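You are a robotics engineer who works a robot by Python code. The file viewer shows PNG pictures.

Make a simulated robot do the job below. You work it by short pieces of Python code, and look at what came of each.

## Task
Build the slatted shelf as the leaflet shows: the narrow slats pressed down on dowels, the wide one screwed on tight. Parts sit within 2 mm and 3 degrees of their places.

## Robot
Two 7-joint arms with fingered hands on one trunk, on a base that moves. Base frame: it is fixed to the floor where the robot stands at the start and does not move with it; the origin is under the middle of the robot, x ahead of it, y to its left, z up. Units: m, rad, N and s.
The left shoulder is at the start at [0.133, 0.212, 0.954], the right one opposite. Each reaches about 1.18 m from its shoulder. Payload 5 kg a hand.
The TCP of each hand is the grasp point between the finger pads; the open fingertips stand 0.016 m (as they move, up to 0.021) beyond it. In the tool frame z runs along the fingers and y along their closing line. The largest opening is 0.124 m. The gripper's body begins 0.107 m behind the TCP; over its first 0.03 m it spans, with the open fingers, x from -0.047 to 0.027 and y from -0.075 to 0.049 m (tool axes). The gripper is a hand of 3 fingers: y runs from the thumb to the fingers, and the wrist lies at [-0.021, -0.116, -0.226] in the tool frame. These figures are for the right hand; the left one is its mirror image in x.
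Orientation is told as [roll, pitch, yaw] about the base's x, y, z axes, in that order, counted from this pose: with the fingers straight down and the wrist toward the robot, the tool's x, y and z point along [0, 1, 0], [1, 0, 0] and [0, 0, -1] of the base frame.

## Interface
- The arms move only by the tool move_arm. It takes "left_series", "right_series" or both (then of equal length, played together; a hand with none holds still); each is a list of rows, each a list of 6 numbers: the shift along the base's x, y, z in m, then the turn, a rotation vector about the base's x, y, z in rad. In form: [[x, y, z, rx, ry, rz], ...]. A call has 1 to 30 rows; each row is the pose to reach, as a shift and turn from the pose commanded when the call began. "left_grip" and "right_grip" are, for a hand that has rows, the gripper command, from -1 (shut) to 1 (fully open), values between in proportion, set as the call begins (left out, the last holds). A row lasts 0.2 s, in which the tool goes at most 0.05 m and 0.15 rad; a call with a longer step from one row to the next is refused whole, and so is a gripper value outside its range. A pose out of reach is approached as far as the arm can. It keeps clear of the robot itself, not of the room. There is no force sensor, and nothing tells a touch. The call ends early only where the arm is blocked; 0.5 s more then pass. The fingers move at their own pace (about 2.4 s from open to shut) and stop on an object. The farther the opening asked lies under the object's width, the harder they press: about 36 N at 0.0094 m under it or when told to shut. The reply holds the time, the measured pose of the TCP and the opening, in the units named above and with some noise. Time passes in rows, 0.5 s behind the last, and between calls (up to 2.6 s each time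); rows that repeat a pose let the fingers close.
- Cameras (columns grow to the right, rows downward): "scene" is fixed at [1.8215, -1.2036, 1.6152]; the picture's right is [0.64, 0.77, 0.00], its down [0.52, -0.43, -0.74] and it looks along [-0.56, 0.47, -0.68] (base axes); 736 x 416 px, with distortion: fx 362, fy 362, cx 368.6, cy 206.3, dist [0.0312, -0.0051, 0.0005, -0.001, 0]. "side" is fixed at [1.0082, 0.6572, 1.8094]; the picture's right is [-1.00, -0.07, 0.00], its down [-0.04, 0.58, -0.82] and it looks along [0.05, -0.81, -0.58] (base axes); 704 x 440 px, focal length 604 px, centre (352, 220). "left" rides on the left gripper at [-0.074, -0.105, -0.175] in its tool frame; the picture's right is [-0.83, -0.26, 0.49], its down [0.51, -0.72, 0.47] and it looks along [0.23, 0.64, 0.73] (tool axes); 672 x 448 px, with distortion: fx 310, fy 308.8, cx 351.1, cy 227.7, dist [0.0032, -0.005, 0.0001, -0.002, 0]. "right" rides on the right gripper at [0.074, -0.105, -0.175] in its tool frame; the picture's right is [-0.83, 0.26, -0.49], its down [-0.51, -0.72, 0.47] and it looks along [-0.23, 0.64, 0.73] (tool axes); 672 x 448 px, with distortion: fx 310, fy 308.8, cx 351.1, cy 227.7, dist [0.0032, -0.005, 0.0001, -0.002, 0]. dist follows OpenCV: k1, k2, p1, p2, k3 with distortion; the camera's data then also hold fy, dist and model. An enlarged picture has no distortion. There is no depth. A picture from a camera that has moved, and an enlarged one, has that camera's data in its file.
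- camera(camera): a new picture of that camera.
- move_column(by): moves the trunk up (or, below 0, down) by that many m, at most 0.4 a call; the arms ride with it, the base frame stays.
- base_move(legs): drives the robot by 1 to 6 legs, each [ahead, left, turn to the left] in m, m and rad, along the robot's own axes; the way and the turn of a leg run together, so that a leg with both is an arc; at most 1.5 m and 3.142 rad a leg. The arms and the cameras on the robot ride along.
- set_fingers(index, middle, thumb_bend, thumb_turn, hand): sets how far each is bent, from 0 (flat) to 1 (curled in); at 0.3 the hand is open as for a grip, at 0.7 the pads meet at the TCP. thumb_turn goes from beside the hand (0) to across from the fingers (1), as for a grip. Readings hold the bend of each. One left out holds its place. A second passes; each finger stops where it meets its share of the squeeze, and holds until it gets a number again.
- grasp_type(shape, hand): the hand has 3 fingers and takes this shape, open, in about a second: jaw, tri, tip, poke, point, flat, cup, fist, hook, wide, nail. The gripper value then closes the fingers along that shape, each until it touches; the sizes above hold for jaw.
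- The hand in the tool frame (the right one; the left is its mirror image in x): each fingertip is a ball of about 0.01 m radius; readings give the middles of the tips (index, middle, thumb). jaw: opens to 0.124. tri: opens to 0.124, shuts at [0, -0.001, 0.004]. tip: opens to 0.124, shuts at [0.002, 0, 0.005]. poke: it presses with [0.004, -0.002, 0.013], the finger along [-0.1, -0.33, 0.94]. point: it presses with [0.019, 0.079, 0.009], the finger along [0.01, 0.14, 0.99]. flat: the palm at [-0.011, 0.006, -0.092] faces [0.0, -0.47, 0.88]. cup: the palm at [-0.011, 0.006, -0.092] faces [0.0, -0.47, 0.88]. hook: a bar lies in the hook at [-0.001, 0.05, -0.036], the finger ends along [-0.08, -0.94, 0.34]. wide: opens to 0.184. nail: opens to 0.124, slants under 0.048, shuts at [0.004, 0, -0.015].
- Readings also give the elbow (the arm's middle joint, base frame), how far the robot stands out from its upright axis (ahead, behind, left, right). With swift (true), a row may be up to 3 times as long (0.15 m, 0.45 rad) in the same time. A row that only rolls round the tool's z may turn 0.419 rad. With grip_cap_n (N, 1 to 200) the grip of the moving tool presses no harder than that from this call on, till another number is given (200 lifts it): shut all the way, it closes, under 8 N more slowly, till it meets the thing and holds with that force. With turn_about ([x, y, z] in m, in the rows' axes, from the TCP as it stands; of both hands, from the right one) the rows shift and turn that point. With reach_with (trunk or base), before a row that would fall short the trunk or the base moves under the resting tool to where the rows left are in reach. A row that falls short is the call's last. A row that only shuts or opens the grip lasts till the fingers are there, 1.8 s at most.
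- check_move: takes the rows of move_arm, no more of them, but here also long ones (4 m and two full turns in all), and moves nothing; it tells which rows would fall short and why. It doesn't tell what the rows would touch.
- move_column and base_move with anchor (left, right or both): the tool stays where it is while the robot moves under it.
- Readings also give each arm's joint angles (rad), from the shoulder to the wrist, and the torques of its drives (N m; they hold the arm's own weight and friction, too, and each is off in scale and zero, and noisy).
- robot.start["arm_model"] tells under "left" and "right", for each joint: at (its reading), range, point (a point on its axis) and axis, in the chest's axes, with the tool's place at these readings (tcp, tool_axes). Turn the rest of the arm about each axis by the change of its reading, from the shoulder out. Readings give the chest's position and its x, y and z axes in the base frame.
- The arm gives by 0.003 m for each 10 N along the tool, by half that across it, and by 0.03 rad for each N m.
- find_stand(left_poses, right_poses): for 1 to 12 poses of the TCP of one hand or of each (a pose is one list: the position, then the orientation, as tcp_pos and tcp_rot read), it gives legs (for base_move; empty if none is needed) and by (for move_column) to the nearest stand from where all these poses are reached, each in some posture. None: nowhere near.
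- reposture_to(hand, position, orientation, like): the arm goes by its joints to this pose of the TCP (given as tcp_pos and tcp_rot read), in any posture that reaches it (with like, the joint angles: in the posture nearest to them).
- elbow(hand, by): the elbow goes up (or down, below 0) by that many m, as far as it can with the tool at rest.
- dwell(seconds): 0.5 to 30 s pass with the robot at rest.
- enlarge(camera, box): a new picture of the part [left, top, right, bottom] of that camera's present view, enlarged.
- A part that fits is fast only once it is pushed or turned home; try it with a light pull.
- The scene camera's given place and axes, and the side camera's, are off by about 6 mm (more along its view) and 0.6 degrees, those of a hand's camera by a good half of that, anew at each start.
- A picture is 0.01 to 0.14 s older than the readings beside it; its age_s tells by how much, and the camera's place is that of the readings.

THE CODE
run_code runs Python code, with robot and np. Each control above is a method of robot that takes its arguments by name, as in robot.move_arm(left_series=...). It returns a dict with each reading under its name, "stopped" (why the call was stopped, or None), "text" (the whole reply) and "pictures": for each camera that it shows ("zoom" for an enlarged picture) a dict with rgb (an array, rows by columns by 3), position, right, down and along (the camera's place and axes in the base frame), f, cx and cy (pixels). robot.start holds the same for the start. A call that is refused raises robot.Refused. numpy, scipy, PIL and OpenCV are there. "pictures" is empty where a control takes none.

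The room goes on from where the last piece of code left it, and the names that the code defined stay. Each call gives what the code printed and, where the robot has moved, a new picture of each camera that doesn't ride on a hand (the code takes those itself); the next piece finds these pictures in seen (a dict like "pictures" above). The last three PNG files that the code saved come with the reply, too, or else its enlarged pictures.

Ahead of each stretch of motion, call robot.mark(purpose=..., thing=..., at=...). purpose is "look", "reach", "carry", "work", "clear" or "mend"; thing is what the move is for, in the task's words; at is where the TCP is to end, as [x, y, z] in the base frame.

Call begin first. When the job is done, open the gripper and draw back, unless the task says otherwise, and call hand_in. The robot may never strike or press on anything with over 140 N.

Request:
begin()

```text
The code runs in /workdir/runs/start0.
clock: 0.0
left_tcp_pos: [0.6974, -0.0312, 1.0466]
left_tcp_rot: [-0.001, -0.002, 0.001]
left_width: 0.1236
left_shape: jaw
left_bend: [0.3, 0.3, 0.3, 0.97]
left_fingertips: [[-0.0094, 0.0709, 0.0039], [0.0162, 0.072, 0.0047], [0.0001, -0.0726, 0.0021]]
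left_joint angles: [2.484, 0.405, -1.028, 1.906, 1.232, -2.011, 1.304]
left_joint torques: [42.75, -0.47, 13.28, -4.05, -0.95, 0.59, 0.44]
left_elbow: [0.5781, 0.3721, 1.0468]
right_tcp_pos: [0.4951, -0.6817, 1.035]
right_tcp_rot: [0.0, 0.0, 0.001]
right_width: 0.1234
right_shape: jaw
right_bend: [0.3, 0.3, 0.3, 0.97]
right_fingertips: [[0.0094, 0.0711, 0.0045], [-0.0159, 0.0712, 0.0052], [0.0004, -0.0716, 0.0015]]
right_joint angles: [0.562, 1.374, 1.169, 1.798, 1.511, -1.92, 0.049]
right_joint torques: [10.39, 38.09, 12.38, 2.24, -0.38, 1.21, 0.13]
right_elbow: [0.1368, -0.6863, 0.8905]
trunk travel left (down, up): [-0.15, 0.413]
robot x, y, heading: [0.0017, 0.0041, -0.003]
stands out: [0.792, 0.306, 0.459, 0.788]
chest position: [0.1185, 0.0003, 0.9667]
chest axes: [[0.734, 0.0, -0.6791], [0.0, 1.0, 0.0], [0.6791, 0.0, 0.734]]
at 0 s; pictures: scene, side
```

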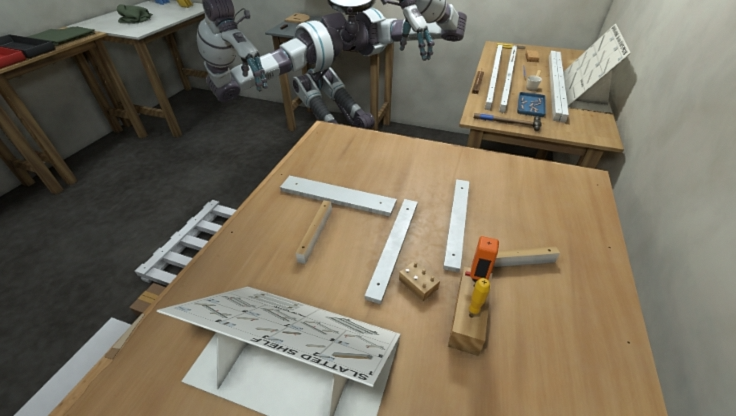

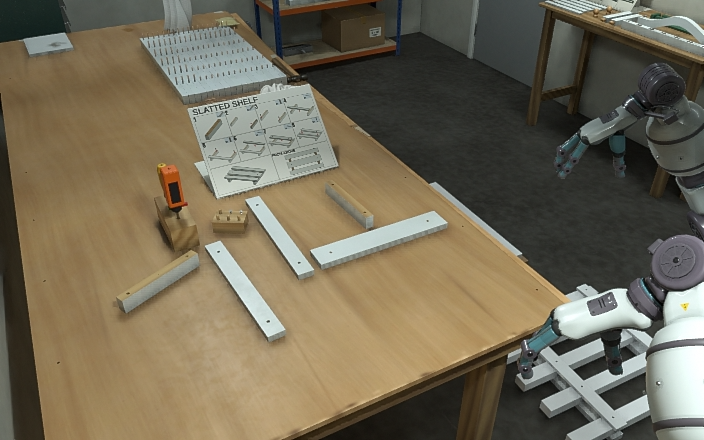

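```python
import numpy as np, json
from PIL import Image
print(robot.start.keys())
print(robot.start['text'])
print(robot.start['arm_model'])
for k,p in robot.start['pictures'].items():
    print(k,{a:(b if a!='rgb' else b.shape) for a,b in p.items()})
r=robot.enlarge(camera='side',box=[180,75,350,205])
print(r['text'])
z=r['pictures']['zoom']
print({a:(b if a!='rgb' else b.shape) for a,b in z.items()})
```

```text
dict_keys(['stopped', 'text', 'clock', 'left_tcp_pos', 'left_tcp_rot', 'left_width', 'left_shape', 'left_bend', 'left_fingertips', 'left_joint angles', 'left_joint torques', 'left_elbow', 'right_tcp_pos', 'right_tcp_rot', 'right_width', 'right_shape', 'right_bend', 'right_fingertips', 'right_joint angles', 'right_joint torques', 'right_elbow', 'trunk travel left (down, up)', 'robot x, y, heading', 'stands out', 'chest position', 'chest axes', 'pictures', 'arm_model'])
clock: 0.0
left_tcp_pos: [0.6974, -0.0312, 1.0466]
left_tcp_rot: [-0.001, -0.002, 0.001]
left_width: 0.1236
left_shape: jaw
left_bend: [0.3, 0.3, 0.3, 0.97]
left_fingertips: [[-0.0094, 0.0709, 0.0039], [0.0162, 0.072, 0.0047], [0.0001, -0.0726, 0.0021]]
left_joint angles: [2.484, 0.405, -1.028, 1.906, 1.232, -2.011, 1.304]
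left_joint torques: [42.75, -0.47, 13.28, -4.05, -0.95, 0.59, 0.44]
left_elbow: [0.5781, 0.3721, 1.0468]
right_tcp_pos: [0.4951, -0.6817, 1.035]
right_tcp_rot: [0.0, 0.0, 0.001]
right_width: 0.1234
right_shape: jaw
right_bend: [0.3, 0.3, 0.3, 0.97]
right_fingertips: [[0.0094, 0.0711, 0.0045], [-0.0159, 0.0712, 0.0052], [0.0004, -0.0716, 0.0015]]
right_joint angles: [0.562, 1.374, 1.169, 1.798, 1.511, -1.92, 0.049]
right_joint torques: [10.39, 38.09, 12.38, 2.24, -0.38, 1.21, 0.13]
right_elbow: [0.1368, -0.6863, 0.8905]
trunk travel left (down, up): [-0.15, 0.413]
robot x, y, heading: [0.0017, 0.0041, -0.003]
stands out: [0.792, 0.306, 0.459, 0.788]
chest position: [0.1185, 0.0003, 0.9667]
chest axes: [[0.734, 0.0, -0.6791], [0.0, 1.0, 0.0], [0.6791, 0.0, 0.734]]
{'left': {'at': [2.48291, 0.40527, -1.028, 1.9066, 1.23133, -2.0101, 1.30324], 'range': [[-1.15192, 2.96706], [-0.40143, 2.56563], [-2.56563, 2.56563], [0.03491, 2.51327], [-2.86234, 2.86234], [-2.00713, 2.00713], [-3.00197, 3.00197]], 'point': [[0.02, 0.1279, 0.0], [0.02, 0.2117, 0.0], [0.1007, 0.2683, 0.1043], [0.2819, 0.372, 0.3686], [0.2454, 0.2528, 0.4441], [0.1326, -0.0094, 0.5375], [0.1867, -0.0094, 0.5277]], 'axis': [[0.0, -1.0, 0.0], [-0.7908, 0.0, 0.6121], [-0.5625, -0.3942, -0.7267], [0.8018, -0.4747, -0.3632], [0.3759, 0.8729, -0.311], [-0.1712, -0.2644, -0.9491], [-0.9841, -0.0001, 0.1776]], 'slides': [False, False, False, False, False, False, False], 'tcp': [0.3707, -0.0307, 0.4506], 'tool_axes': [[-0.0001, 1.0, 0.0], [0.7341, 0.0001, 0.6791], [0.6791, 0.0001, -0.7341]]}, 'right': {'at': [0.56252, 1.37427, 1.16902, 1.79717, 1.51128, -1.92021, 0.048], 'range': [[-1.15192, 2.96706], [-0.40143, 2.56563], [-2.56563, 2.56563], [0.03491, 2.51327], [-2.86234, 2.86234], [-2.00713, 2.00713], [-3.00197, 3.00197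]], 'point': [[0.02, -0.128, 0.0], [0.02, -0.2117, 0.0], [0.0349, -0.3525, -0.0237], [0.0644, -0.6874, -0.0441], [0.0428, -0.7168, 0.097], [-0.0083, -0.7033, 0.3926], [0.0459, -0.7033, 0.3829]], 'axis': [[0.0, -1.0, 0.0], [-0.8459, 0.0, -0.5333], [0.1041, -0.9807, -0.1652], [-0.9831, -0.0764, -0.1664], [-0.1701, 0.0449, 0.9844], [0.0091, -0.9988, 0.0471], [0.9841, 0.0005, -0.1777]], 'slides': [False, False, False, False, False, False, False], 'tcp': [0.2299, -0.6818, 0.3057], 'tool_axes': [[-0.0005, 1.0, 0.0001], [0.7342, 0.0003, 0.679], [0.679, 0.0005, -0.7342]]}}
scene {'position': array([ 1.8215, -1.2036,  1.6152]), 'right': array([0.6411, 0.7675, 0.    ]), 'down': array([ 0.5199, -0.4342, -0.7357]), 'along': array([-0.5646,  0.4716, -0.6773]), 'f': 362.0, 'cx': 368.6, 'cy': 206.3, 'fy': 362.0, 'dist': array([ 0.0312, -0.0051,  0.0005, -0.001 ,  0.    ]), 'model': 'radial', 'age_s': 0.065, 'rgb': (416, 736, 3)}
right {'position': array([ 0.3901, -0.6092,  1.2112]), 'right': array([ 0.2634, -0.8289,  0.4935]), 'down': array([-0.7217, -0.5088, -0.4694]), 'along': array([ 0.6402, -0.2325, -0.7321]), 'f': 310.0, 'cx': 351.1, 'cy': 227.7, 'fy': 308.8, 'dist': array([ 0.0032, -0.005 ,  0.0001, -0.002 ,  0.    ]), 'model': 'radial', 'age_s': 0.036, 'rgb': (448, 672, 3)}
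left {'position': array([ 0.5915, -0.1041,  1.2213]), 'right': array([-0.2609, -0.8305, -0.4921]), 'down': array([-0.7216,  0.5064, -0.472 ]), 'along': array([ 0.6412,  0.2321, -0.7314]), 'f': 310.0, 'cx': 351.1, 'cy': 227.7, 'fy': 308.8, 'dist': array([ 0.0032, -0.005 ,  0.0001, -0.002 ,  0.    ]), 'model': 'radial', 'age_s': 0.04, 'rgb': (448, 672, 3)}
side {'position': array([1.0082, 0.6572, 1.8094]), 'right': array([-0.9978, -0.0669,  0.    ]), 'down': array([-0.0386,  0.5758, -0.8167]), 'along': array([ 0.0546, -0.8149, -0.5771]), 'f': 604.4, 'cx': 352.0, 'cy': 220.0, 'age_s': 0.116, 'rgb': (440, 704, 3)}
3.38 times; it has an f, cx and cy of its own
{'position': array([1.0082, 0.6572, 1.8094]), 'right': array([-0.9978, -0.0669,  0.    ]), 'down': array([-0.0386,  0.5758, -0.8167]), 'along': array([ 0.0546, -0.8149, -0.5771]), 'f': 2045.8, 'cx': 646.5, 'cy': 490.8, 'age_s': 0.116, 'rgb': (440, 704, 3)}
at 0 s; pictures: 002_zoom.png
```

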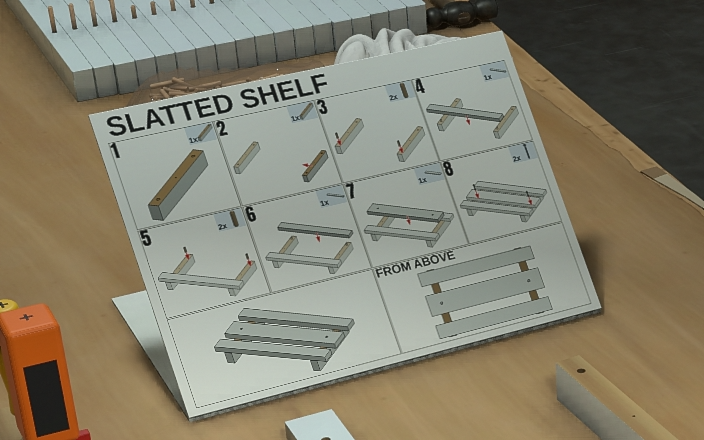

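```python
def zoom(cam,box,name=None):
    r=robot.enlarge(camera=cam,box=[float(b) for b in box])
    z=r['pictures']['zoom']
    if name: Image.fromarray(z['rgb']).save(name+'.png')
    return z
z1=zoom('side',[190,88,270,148],'a')
z2=zoom('side',[250,82,330,142],'b')
z3=zoom('side',[215,135,345,200],'c')
```

```text
at 0 s; pictures: a.png, b.png, c.png
```

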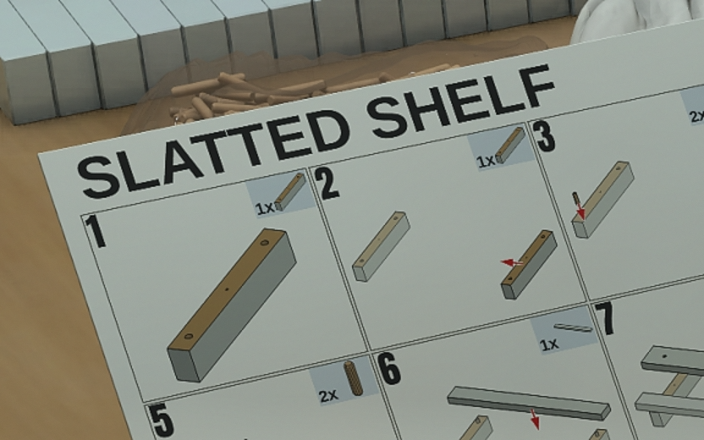

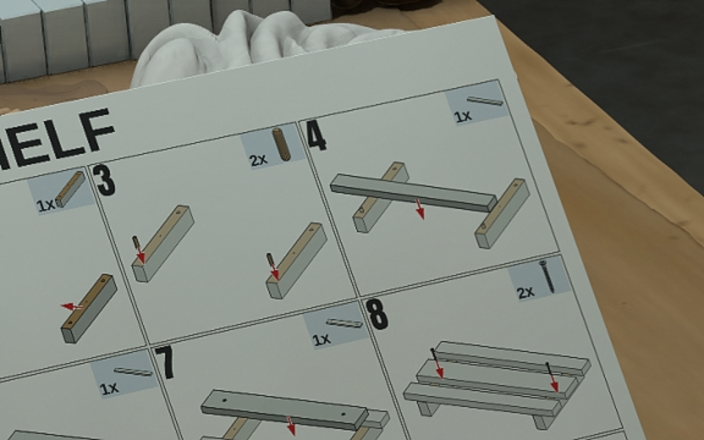

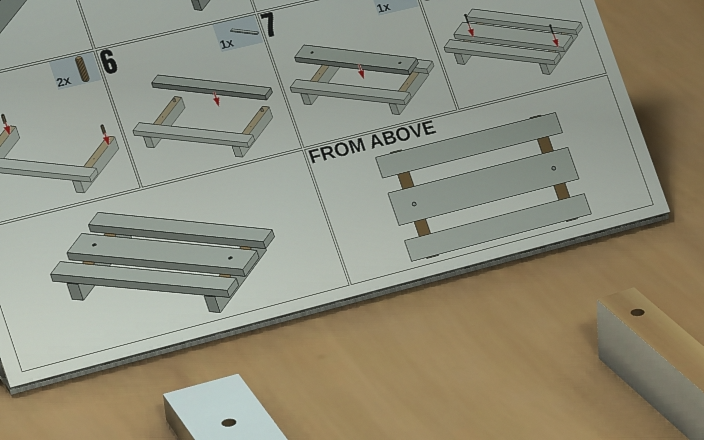

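```python
z1=zoom('side',[140,150,270,260],'a')
z2=zoom('side',[100,225,300,350],'b')
z3=zoom('side',[270,170,460,290],'c')
```

```text
at 0 s; pictures: a.png, b.png, c.png
```

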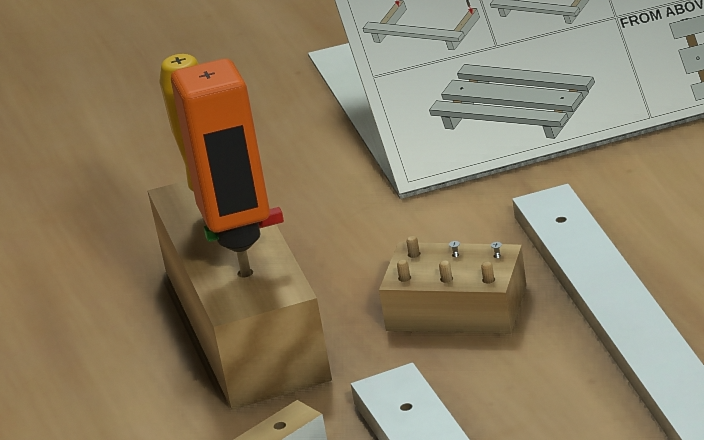

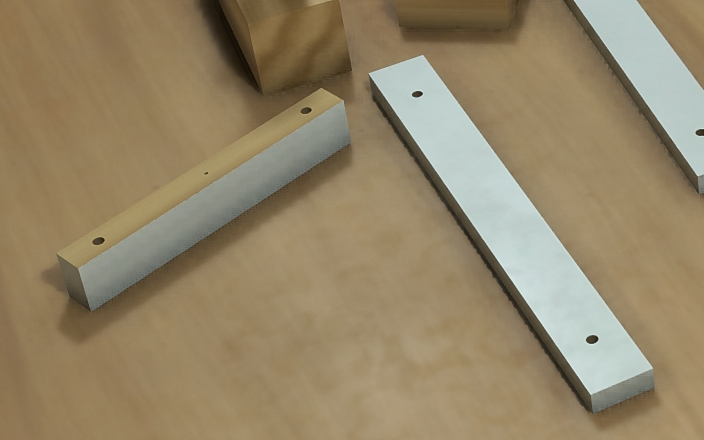

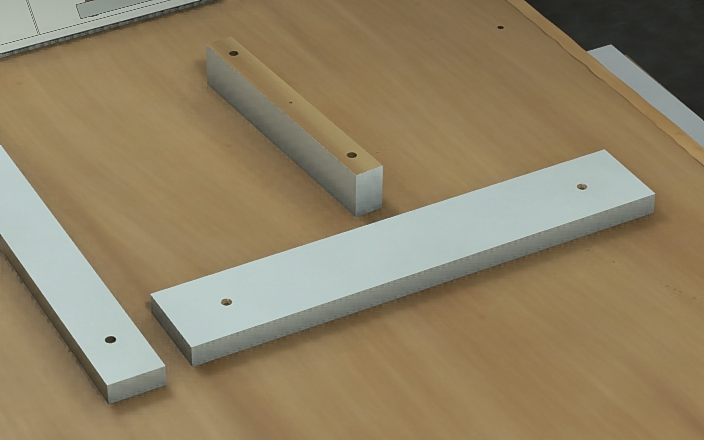

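```python
z1=zoom('scene',[385,225,525,360],'a')
z2=zoom('scene',[270,165,480,310],'b')
z3=zoom('scene',[390,250,450,305],'c')
```

```text
at 0 s; pictures: a.png, b.png, c.png
```

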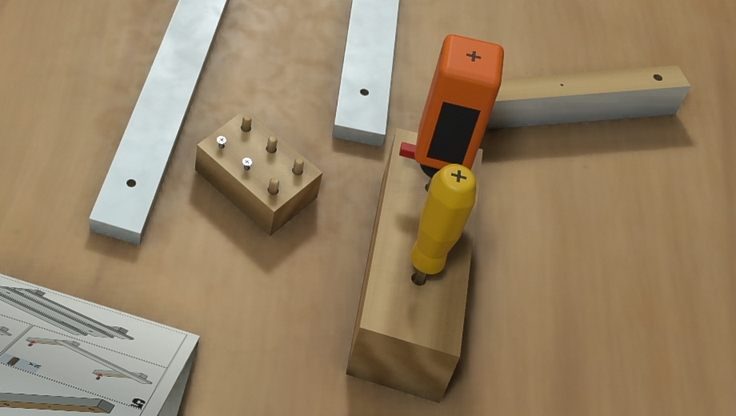

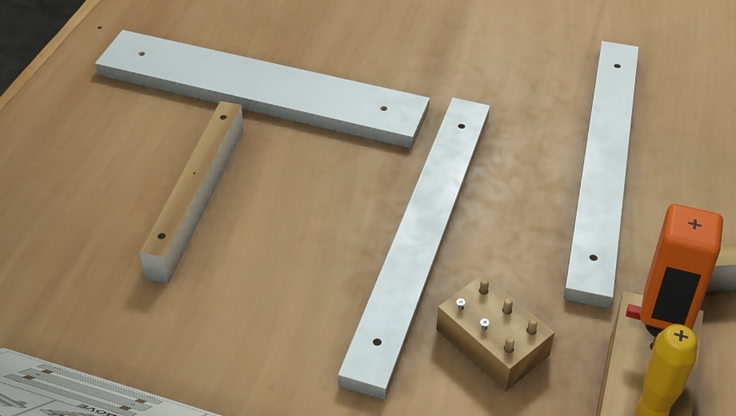

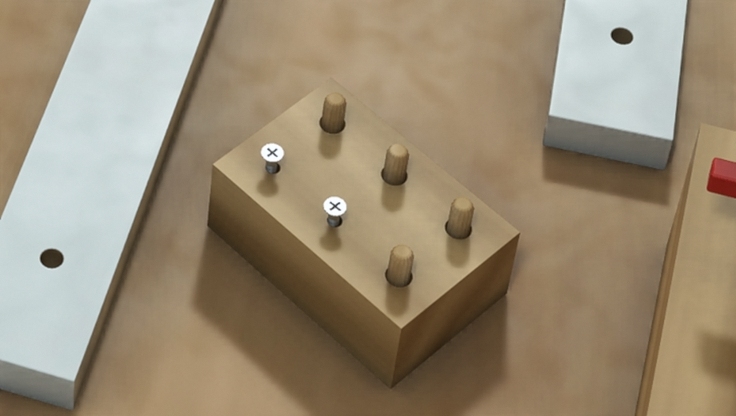

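```python
z1=zoom('side',[145,155,215,230],'a')
z2=zoom('scene',[450,228,520,330],'b')
z3=zoom('side',[200,195,260,240],'c')
```

```text
at 0 s; pictures: a.png, b.png, c.png
```

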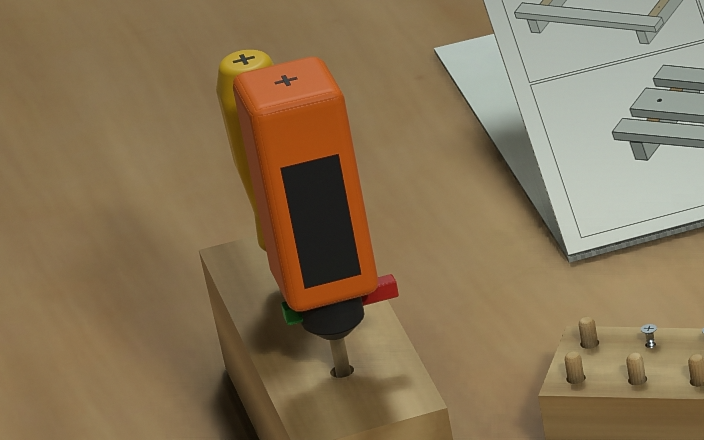

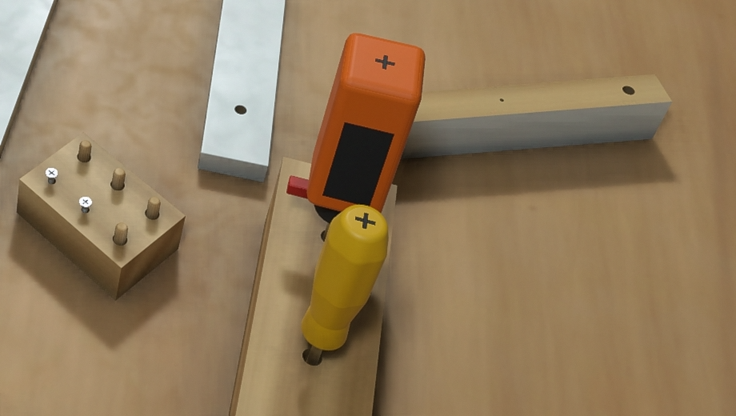

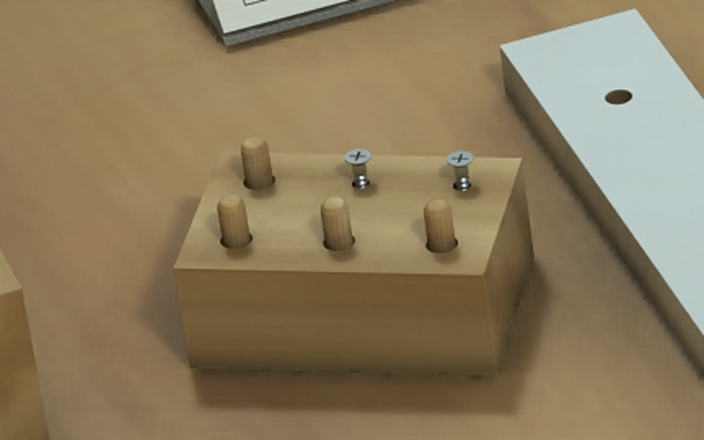

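```python
for c in ['left','right']:
    r=robot.camera(camera=c)
    Image.fromarray(r['pictures'][c]['rgb']).save(c+'.png')
z3=zoom('side',[215,95,335,170],'c')
```

```text
at 0 s; pictures: left.png, right.png, c.png
```

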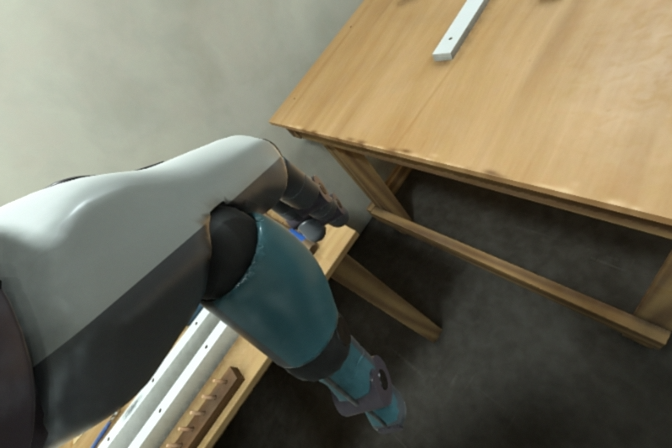

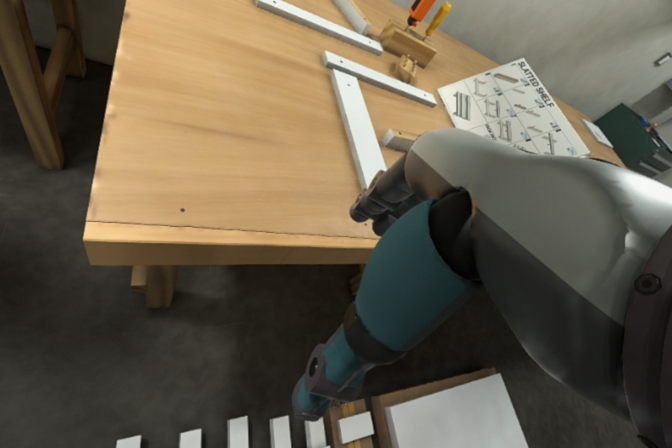

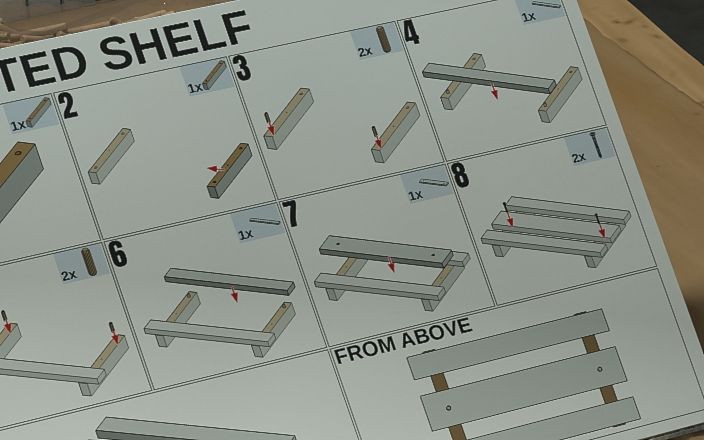

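```python
import cv2
from scipy.spatial.transform import Rotation as Rot
from scipy.optimize import least_squares
np.set_printoptions(precision=4,suppress=True,linewidth=160)
def camR(p):
    R=np.array([p['right'],p['down'],p['along']],float)
    U,_,Vt=np.linalg.svd(R); return U@Vt
def proj(p,X):
    X=np.atleast_2d(X); c=(X-p['position'])@camR(p).T
    x=c[:,0]/c[:,2]; y=c[:,1]/c[:,2]
    if 'dist' in p and p['dist'] is not None:
        k1,k2,p1,p2,k3=p['dist']; r2=x*x+y*y; s=1+k1*r2+k2*r2**2+k3*r2**3
        x,y=x*s+2*p1*x*y+p2*(r2+2*x*x), y*s+p1*(r2+2*y*y)+2*p2*x*y
    return np.c_[p['f']*x+p['cx'],p.get('fy',p['f'])*y+p['cy']]
def norm(p,uv):
    uv=np.atleast_2d(np.array(uv,float))
    K=np.array([[p['f'],0,p['cx']],[0,p.get('fy',p['f']),p['cy']],[0,0,1.]])
    d=np.array(p['dist']) if 'dist' in p and p['dist'] is not None else np.zeros(5)
    return cv2.undistortPoints(uv.reshape(-1,1,2),K,d).reshape(-1,2)
def ray(p,uv):
    n=norm(p,uv); d=np.c_[n,np.ones(len(n))]@camR(p)
    return d/np.linalg.norm(d,axis=1)[:,None]
def onz(p,uv,z):
    d=ray(p,uv); t=(z-p['position'][2])/d[:,2]
    return p['position']+d*t[:,None]
def tri(obs):
    A=np.zeros((3,3));b=np.zeros(3);L=[]
    for p,uv in obs:
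        d=ray(p,uv)[0];M=np.eye(3)-np.outer(d,d);A+=M;b+=M@p['position'];L.append((M,p['position']))
    X=np.linalg.solve(A,b)
    return X,[float(np.linalg.norm(M@(X-c))) for M,c in L]
S0=robot.start['pictures']['scene'];D0=robot.start['pictures']['side']
rough={
 'A1':((464,188),(268,321)),'A2':((453,255),(219,252)),
 'B1':((409,208),(301,262)),'B2':((376,286),(258,203)),
 'W1':((295,184),(428,221)),'W2':((382,203),(332,251)),
 'R1a':((325,206),(366,212)),'R1b':((303,249),(333,184)),
 'R2b':((550,250),(128,293)),
}
for k,(a,b) in rough.items():
    print(k,*tri([(S0,a),(D0,b)]))
```

```text
A1 [ 1.2793 -0.3307  0.8095] [0.010817652805348217, 0.010817652805348032]
A2 [ 1.4545 -0.5869  0.8041] [0.0060924220079320674, 0.006092422007931904]
B1 [ 1.2306 -0.5483  0.8099] [0.009703954018278433, 0.00970395401827798]
B2 [ 1.3943 -0.8265  0.8049] [0.004904685767820393, 0.004904685767820609]
W1 [ 0.8875 -0.7653  0.8063] [0.0028947154467114894, 0.0028947154467115037]
W2 [ 1.1544 -0.5991  0.8094] [0.010034235893787697, 0.010034235893787847]
R1a [ 1.068  -0.763   0.8289] [0.005844168371995113, 0.005844168371994817]
R1b [ 1.1759 -0.9135  0.8259] [0.004861650839158777, 0.0048616508391584965]
R2b [ 1.6258 -0.3857  0.8297] [0.008883046968924599, 0.008883046968924896]
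at 0 s; pictures: none, as the robot has not moved
```

```python
def ortho(p,z,x0,x1,y0,y1,res=0.002,grid=0.1):
    xs=np.arange(x1,x0,-res); ys=np.arange(y1,y0,-res)
    XX,YY=np.meshgrid(xs,ys,indexing='ij')
    P=np.c_[XX.ravel(),YY.ravel(),np.full(XX.size,z)]
    uv=proj(p,P); c=(P-p['position'])@camR(p).T
    uv[(c[:,2]<=0.01)|(np.hypot(c[:,0],c[:,1])>1.7*c[:,2])]=-100
    im=cv2.remap(p['rgb'],uv[:,0].reshape(XX.shape).astype(np.float32),uv[:,1].reshape(XX.shape).astype(np.float32),cv2.INTER_CUBIC)
    im=np.ascontiguousarray(im)
    if grid:
        for x in np.arange(np.ceil(x0/grid)*grid,x1,grid):
            r=int(round((x1-x)/res)); cv2.line(im,(0,r),(im.shape[1],r),(0,255,255),1); cv2.putText(im,'%.2f'%x,(2,r-2),0,0.4,(255,255,0),1)
        for y in np.arange(np.ceil(y0/grid)*grid,y1,grid):
            c=int(round((y1-y)/res)); cv2.line(im,(c,0),(c,im.shape[0]),(0,255,255),1); cv2.putText(im,'%.2f'%y,(c+2,12),0,0.4,(255,255,0),1)
    return im
def save(im,n): Image.fromarray(im).save(n+'.png')
save(ortho(S0,0.79,0.3,2.1,-1.6,0.5),'a')
save(ortho(D0,0.79,0.3,2.1,-1.6,0.5),'b')
save(ortho(robot.start['pictures']['right'],0.79,0.3,2.1,-1.6,0.5),'c')
```

```text
at 0 s; pictures: a.png, b.png, c.png
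```

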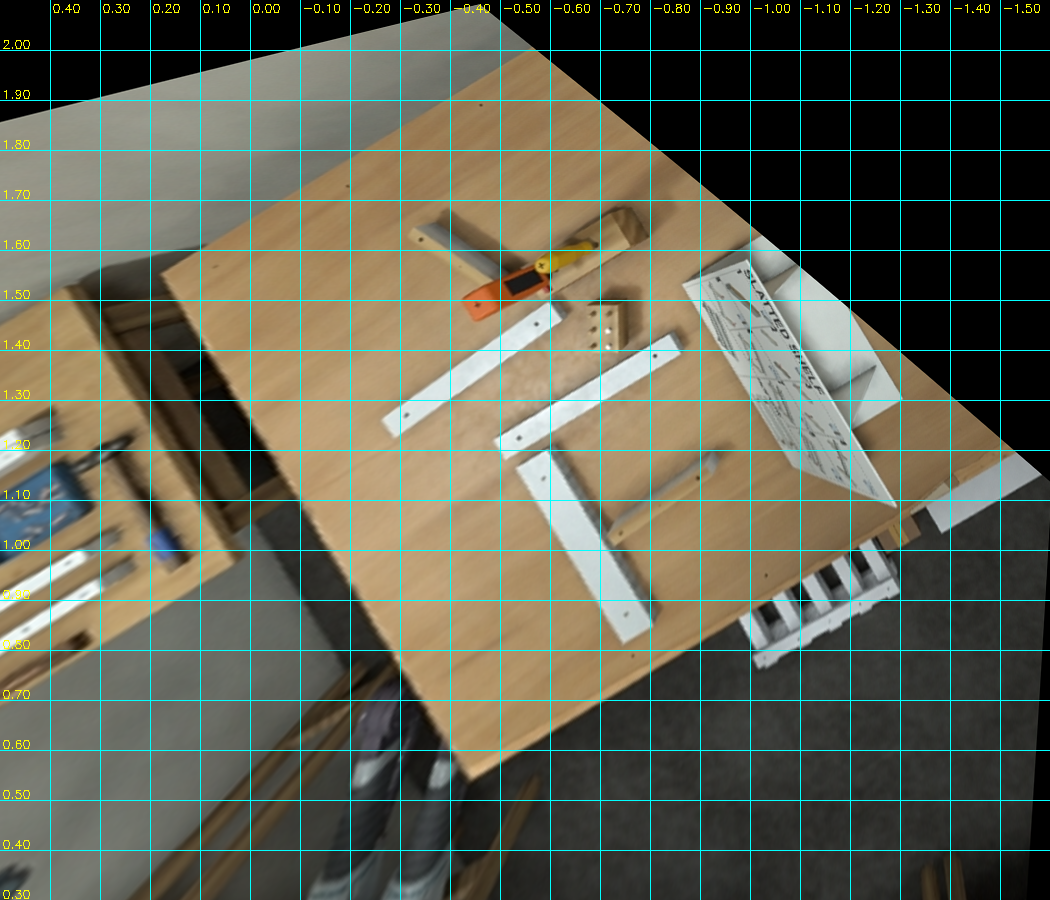

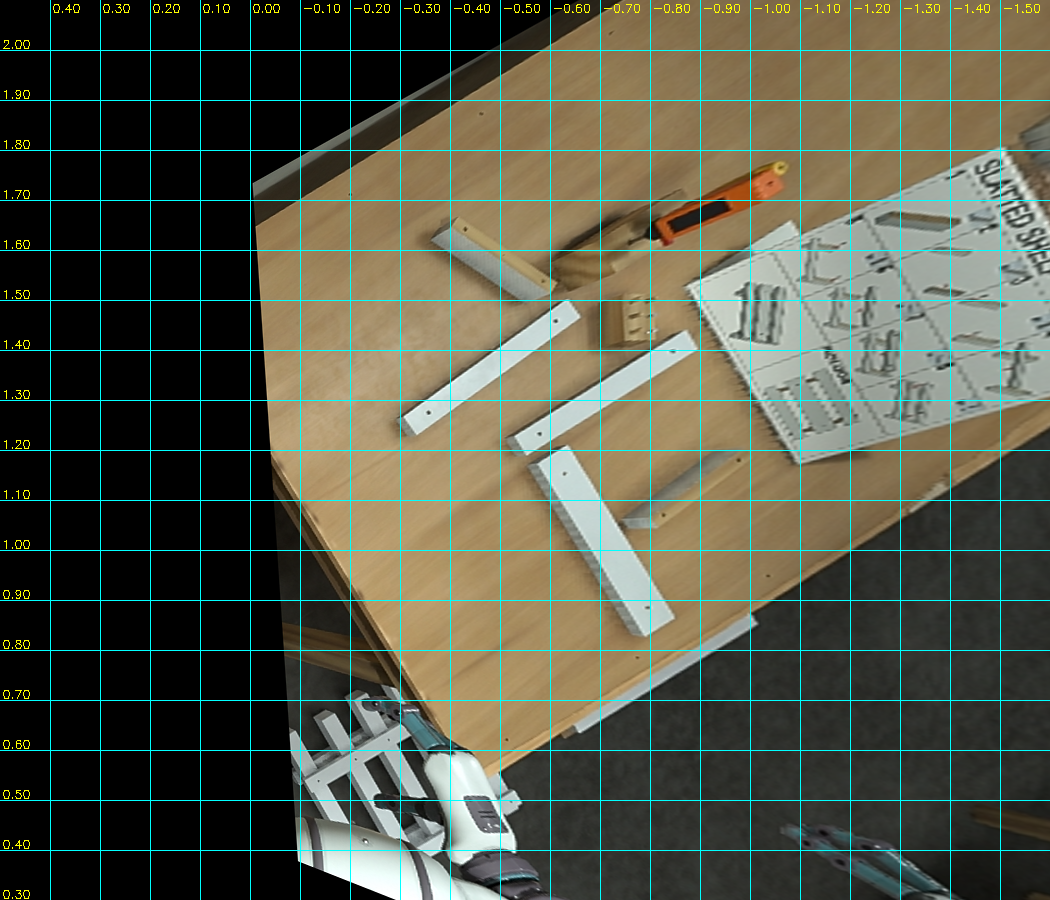

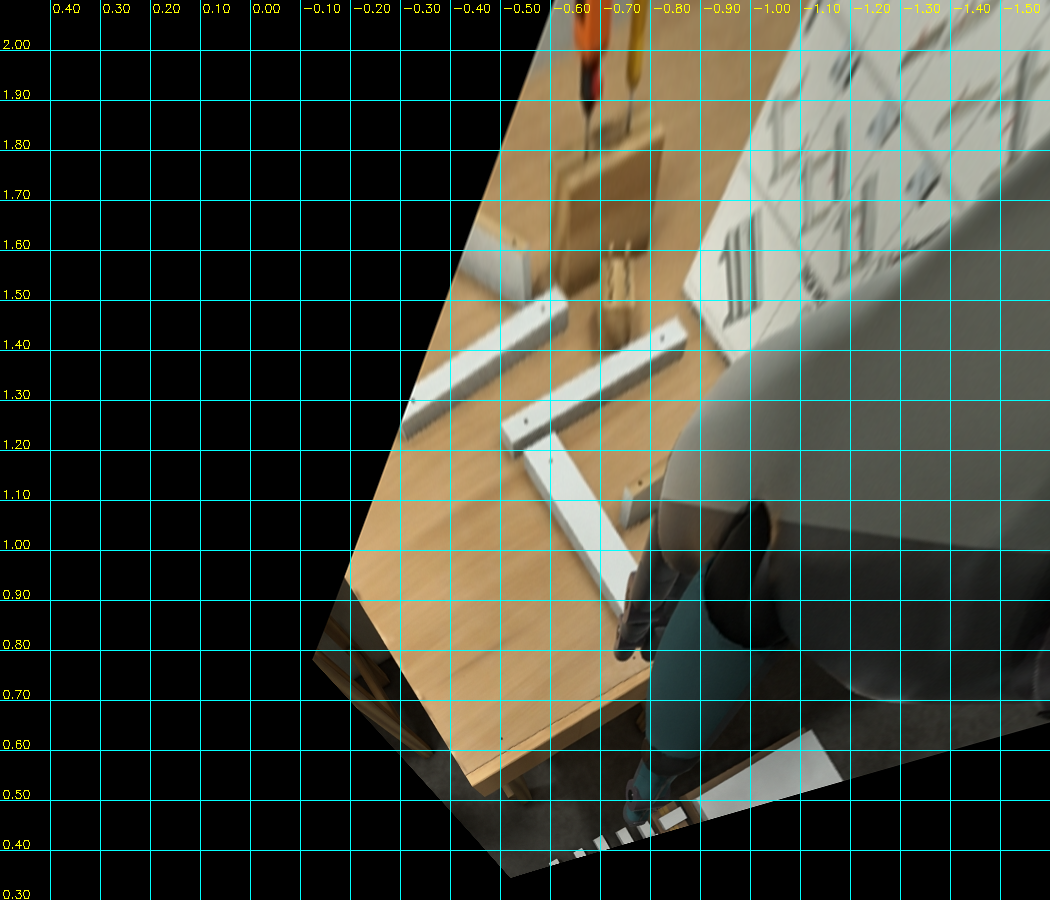

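```python
L0=robot.start['pictures']['left'];R0=robot.start['pictures']['right']
print(tri([(S0,(459,124)),(L0,(358,232))]))
print(tri([(S0,(608,170)),(L0,(271,124))]))
print(tri([(S0,(316,121)),(R0,(84,240)),(D0,(567,298))]))
save(ortho(S0,0.0,-1.5,2.1,-2,2,0.004,0.25),'a')
save(ortho(L0,0.0,-1.5,2.1,-2,2,0.004,0.25),'b')
z=zoom('scene',[180,0,660,200],'c')
```

```text
(array([0.9667, 0.0319, 0.7796]), [0.006914662295005452, 0.006914662295005421])
(array([1.5503, 0.1795, 0.7811]), [0.010880679080063608, 0.010880679080063701])
(array([ 0.5458, -0.4546,  0.7981]), [0.008389243885686515, 0.020744690107584358, 0.01971279702551856])
at 0 s; pictures: a.png, b.png, c.png
```

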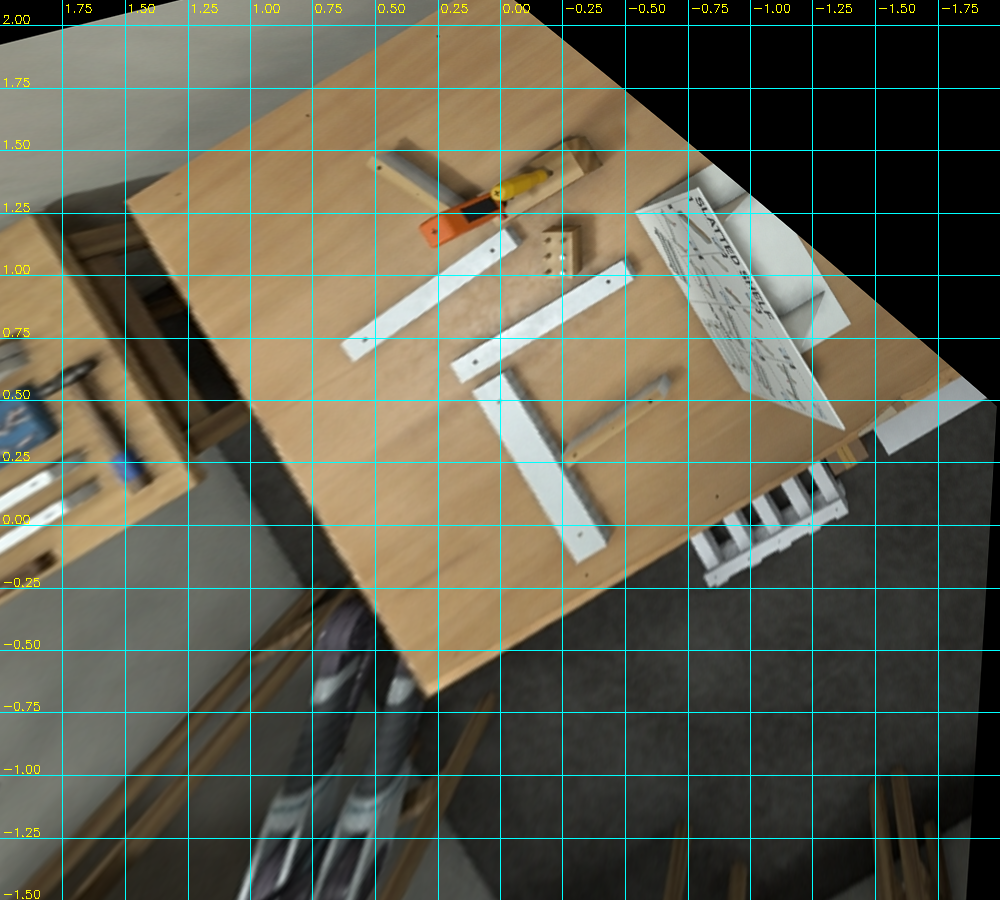

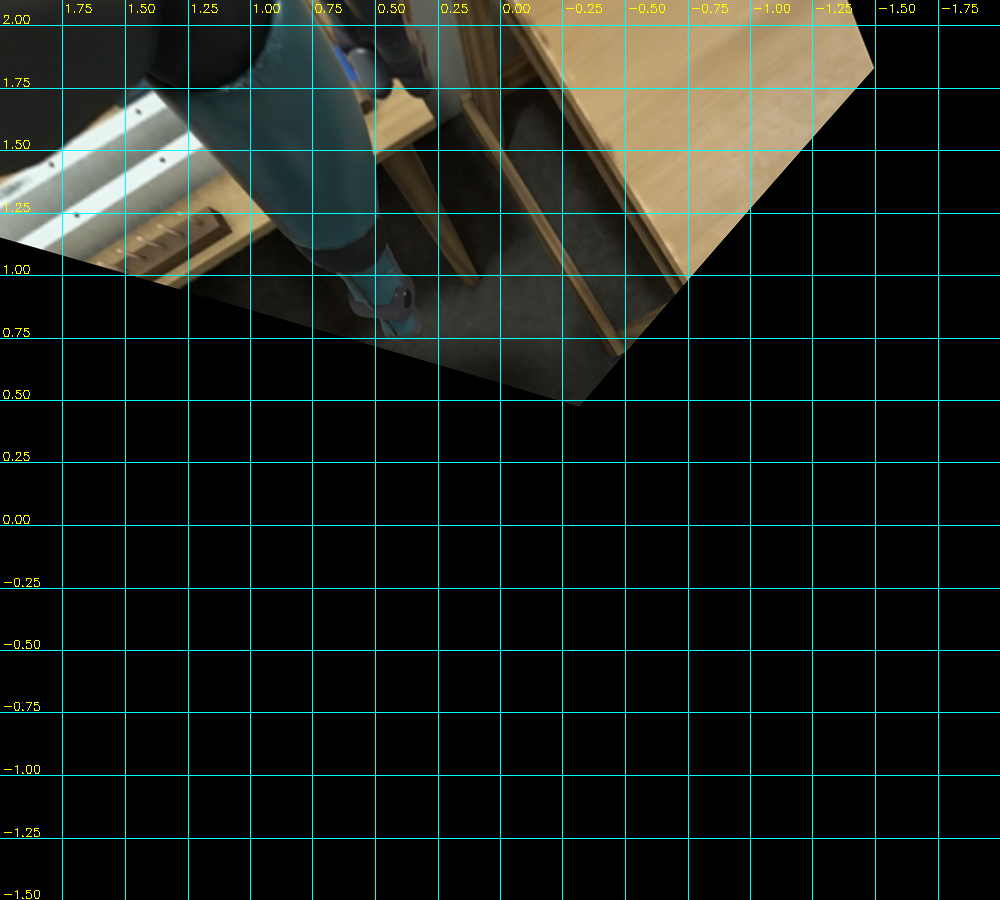

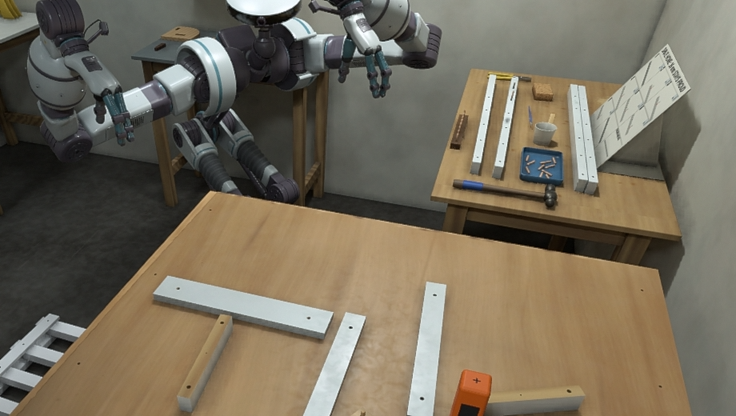

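```python
save(ortho(D0,0.05,-1.0,2.1,-2.5,1,0.004,0.25),'a')
save(ortho(R0,0.05,-1.0,2.1,-2.5,1,0.004,0.25),'b')
z=zoom('side',[400,140,704,440],'c')
```

```text
at 0 s; pictures: a.png, b.png, c.png
```

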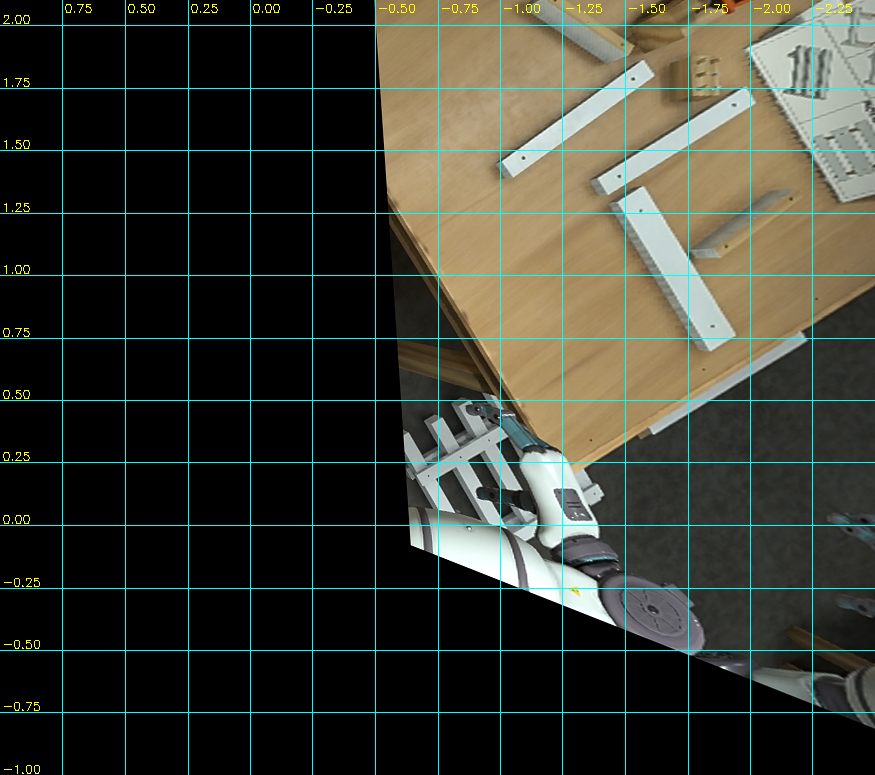

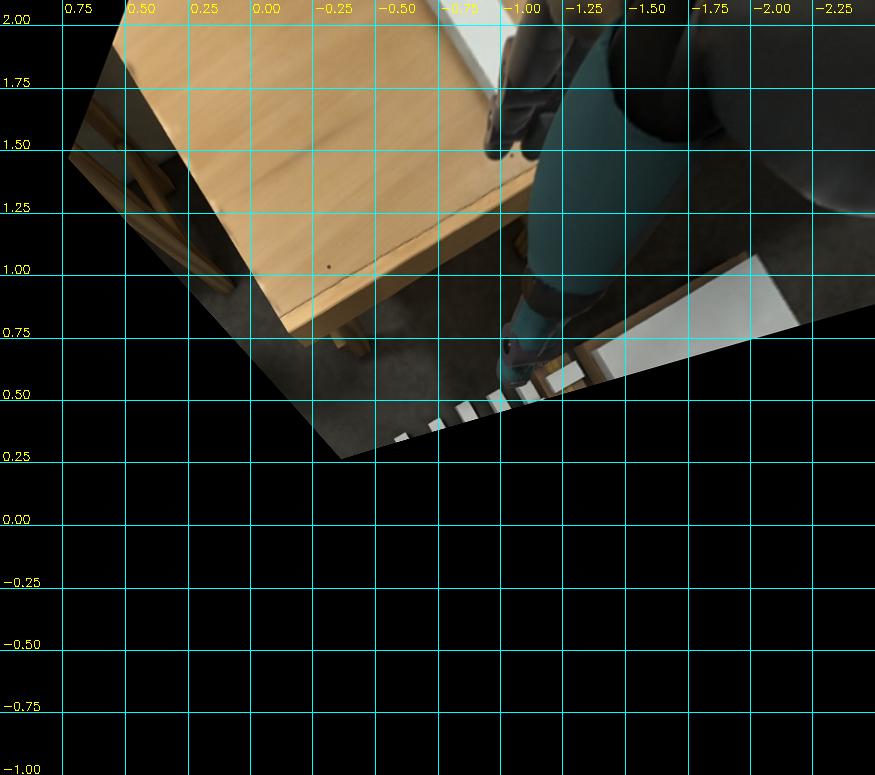

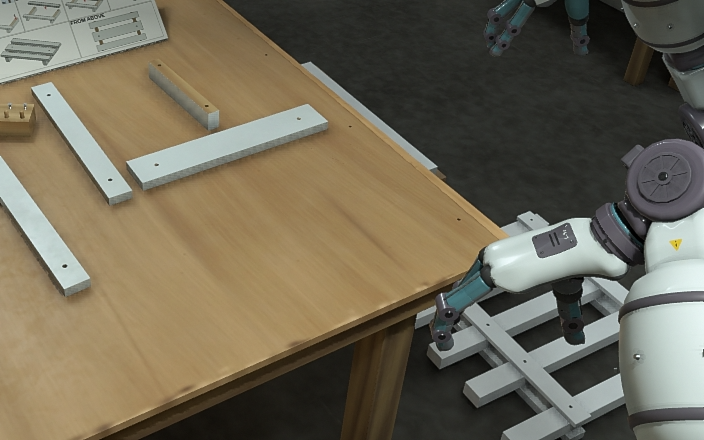

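```python
C0=np.array([0.54,-0.44]);ang=np.radians(31)
Uv=np.array([np.cos(ang),np.sin(ang)]);Vv=np.array([-np.sin(ang),np.cos(ang)])
def uv(p): d=np.array(p[:2])-C0; return np.array([d@Uv,d@Vv])
def xy(u,v): return C0+u*Uv+v*Vv
def fs(**k):
    r=robot.find_stand(**k); print(r['text']); return r
r=fs(right_poses=[[1.12,-0.84,0.81,0,0,-1.0]])
print(r.keys())
r=fs(left_poses=[[1.58,-0.46,0.81,0,0,-0.5]])
r=fs(left_poses=[[1.56,-0.65,0.98,0,0,-0.6]])
r=fs(left_poses=[[1.45,-0.71,0.84,0,0,-0.6]])
r=fs(right_poses=[[1.45,-0.71,0.84,0,0,-0.6]])
r=fs(left_poses=[[1.56,-0.65,0.98,0,0,-0.6],[1.58,-0.46,0.81,0,0,-0.5],[0.95,-0.45,0.82,0,0,-0.8]],right_poses=[[1.45,-0.71,0.84,0,0,-0.6],[0.95,-0.45,0.82,0,0,-0.8],[1.12,-0.84,0.81,0,0,-1.0]])
r=fs(left_poses=[[1.9,-1.2,0.84,0,0,-0.6]])
```

```text
legs: [[0.3, -0.15, 0.0]]
by: 0.0
dict_keys(['stopped', 'text', 'legs', 'by', 'pictures'])
legs: [[0.75, -0.075, 0.0], [0.0, 0.0, -0.262]]
by: 0.0
legs: [[0.75, -0.075, 0.0], [0.0, 0.0, -1.047]]
by: 0.0
legs: [[0.675, -0.075, 0.0], [0.0, 0.0, -1.047]]
by: 0.0
legs: [[0.6, -0.075, 0.0]]
by: 0.0
legs: [[0.75, -0.075, 0.0], [0.0, 0.0, -1.047]]
by: 0.3
legs: [[1.05, -0.525, 0.0], [0.0, 0.0, -1.571]]
by: 0.4
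at 0 s; pictures: scene, side
```

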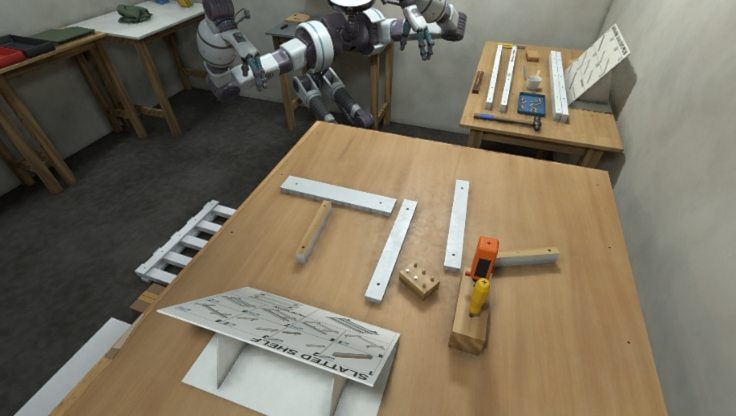

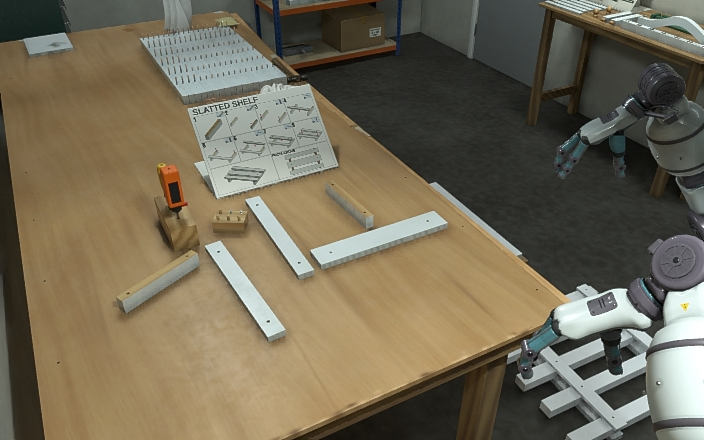

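```python
zz=zoom('scene',[270,40,420,140],'a')
zz2=zoom('left',[330,100,672,400],'b')
zz3=zoom('right',[40,150,380,448],'c')
```

```text
at 0 s; pictures: a.png, b.png, c.png
```

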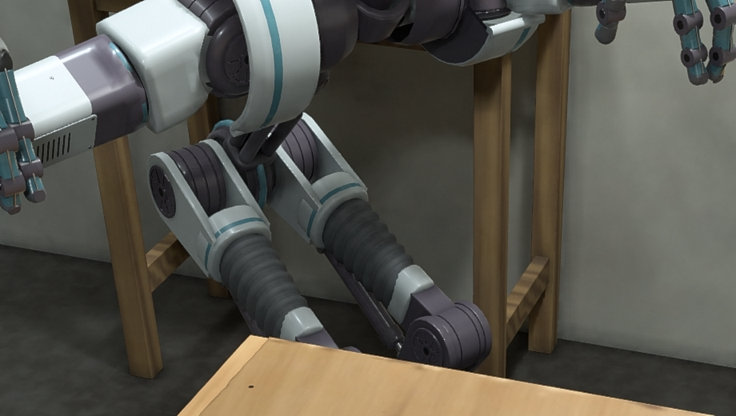

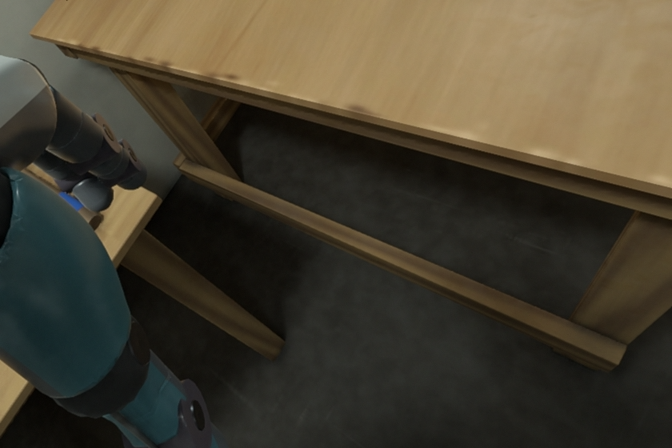

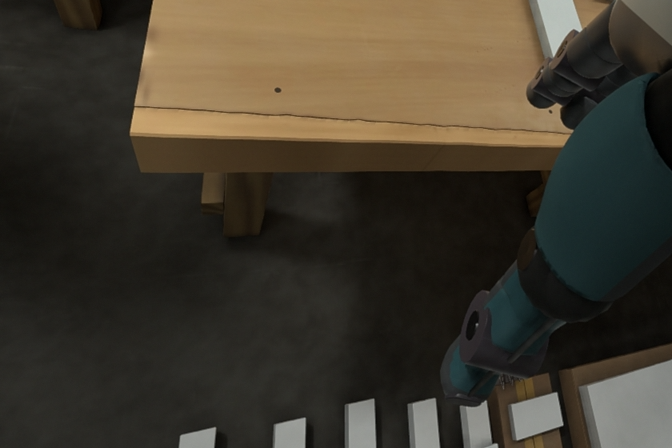

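```python
def onplane(p,uvp,n,d0):
    d=ray(p,uvp); n=np.array(n,float); t=(d0-p['position']@n)/(d@n); return p['position']+d*t[:,None]
for y in [0.06,0.1,0.14,0.18]:
    print(y,'knee',onplane(zz,(450,335),[0,1,0],y),'kneefront',onplane(zz,(490,335),[0,1,0],y),'Lhip',onplane(zz,(295,150),[0,1,0],y),'Rhip',onplane(zz,(185,180),[0,1,0],-y))
for px in [(283,348),(228,197),(585,368)]:
    P=onz(zz2,px,0)[0];print(P,uv(P))
for px in [(226,236),(262,234),(58,27),(100,27)]:
    P=onz(zz3,px,0)[0];print(P,uv(P))
for z in [0.05,0.1,0.15]:
    print(z,[uv(onz(zz2,px,z)[0]) for px in [(180,160),(622,355)]], uv(onz(zz3,(203,203),z)[0]))
for px in [(183,434),(275,422),(345,404)]:
    P=onz(zz3,px,0.05)[0];print(P,uv(P))
print(robot.start['arm_model']['right']['range'])
```

```text
0.06 knee [[0.2716 0.06   0.4902]] kneefront [[0.3614 0.06   0.529 ]] Lhip [[-0.1026  0.06    0.6468]] Rhip [[-0.2415 -0.06    0.5857]]
0.1 knee [[0.2225 0.1    0.4546]] kneefront [[0.3152 0.1    0.4946]] Lhip [[-0.1635  0.1     0.6162]] Rhip [[-0.1693 -0.1     0.6217]]
0.14 knee [[0.1734 0.14   0.4189]] kneefront [[0.269  0.14   0.4602]] Lhip [[-0.2244  0.14    0.5855]] Rhip [[-0.0972 -0.14    0.6577]]
0.18 knee [[0.1244 0.18   0.3833]] kneefront [[0.2228 0.18   0.4258]] Lhip [[-0.2853  0.18    0.5549]] Rhip [[-0.025  -0.18    0.6938]]
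[0.9647 0.0909 0.    ] [0.6375 0.2364]
[1.4634 0.0419 0.    ] [ 1.0397 -0.0626]
[ 0.6912 -0.423   0.    ] [ 0.1383 -0.0633]
[ 0.6808 -0.4262  0.    ] [ 0.1278 -0.0607]
[ 0.7163 -0.486   0.    ] [ 0.1274 -0.1302]
[0.9329 0.1407 0.    ] [0.6358 0.2954]
[0.9813 0.0884 0.    ] [0.6504 0.2256]
0.05 [array([ 1.2588, -0.0948]), array([ 0.1076, -0.1021])] [ 0.1885 -0.0145]
0.1 [array([ 1.2144, -0.0796]), array([ 0.1123, -0.0865])] [ 0.1711 -0.0168]
0.15 [array([ 1.1699, -0.0644]), array([ 0.117, -0.071])] [ 0.1537 -0.0191]
[ 0.3488 -0.5788  0.05  ] [-0.2354 -0.0205]
[ 0.4081 -0.7103  0.05  ] [-0.2522 -0.1638]
[ 0.4741 -0.8184  0.05  ] [-0.2514 -0.2904]
[[-1.15192, 2.96706], [-0.40143, 2.56563], [-2.56563, 2.56563], [0.03491, 2.51327], [-2.86234, 2.86234], [-2.00713, 2.00713], [-3.00197, 3.00197]]
at 0 s; pictures: none, as the robot has not moved
```

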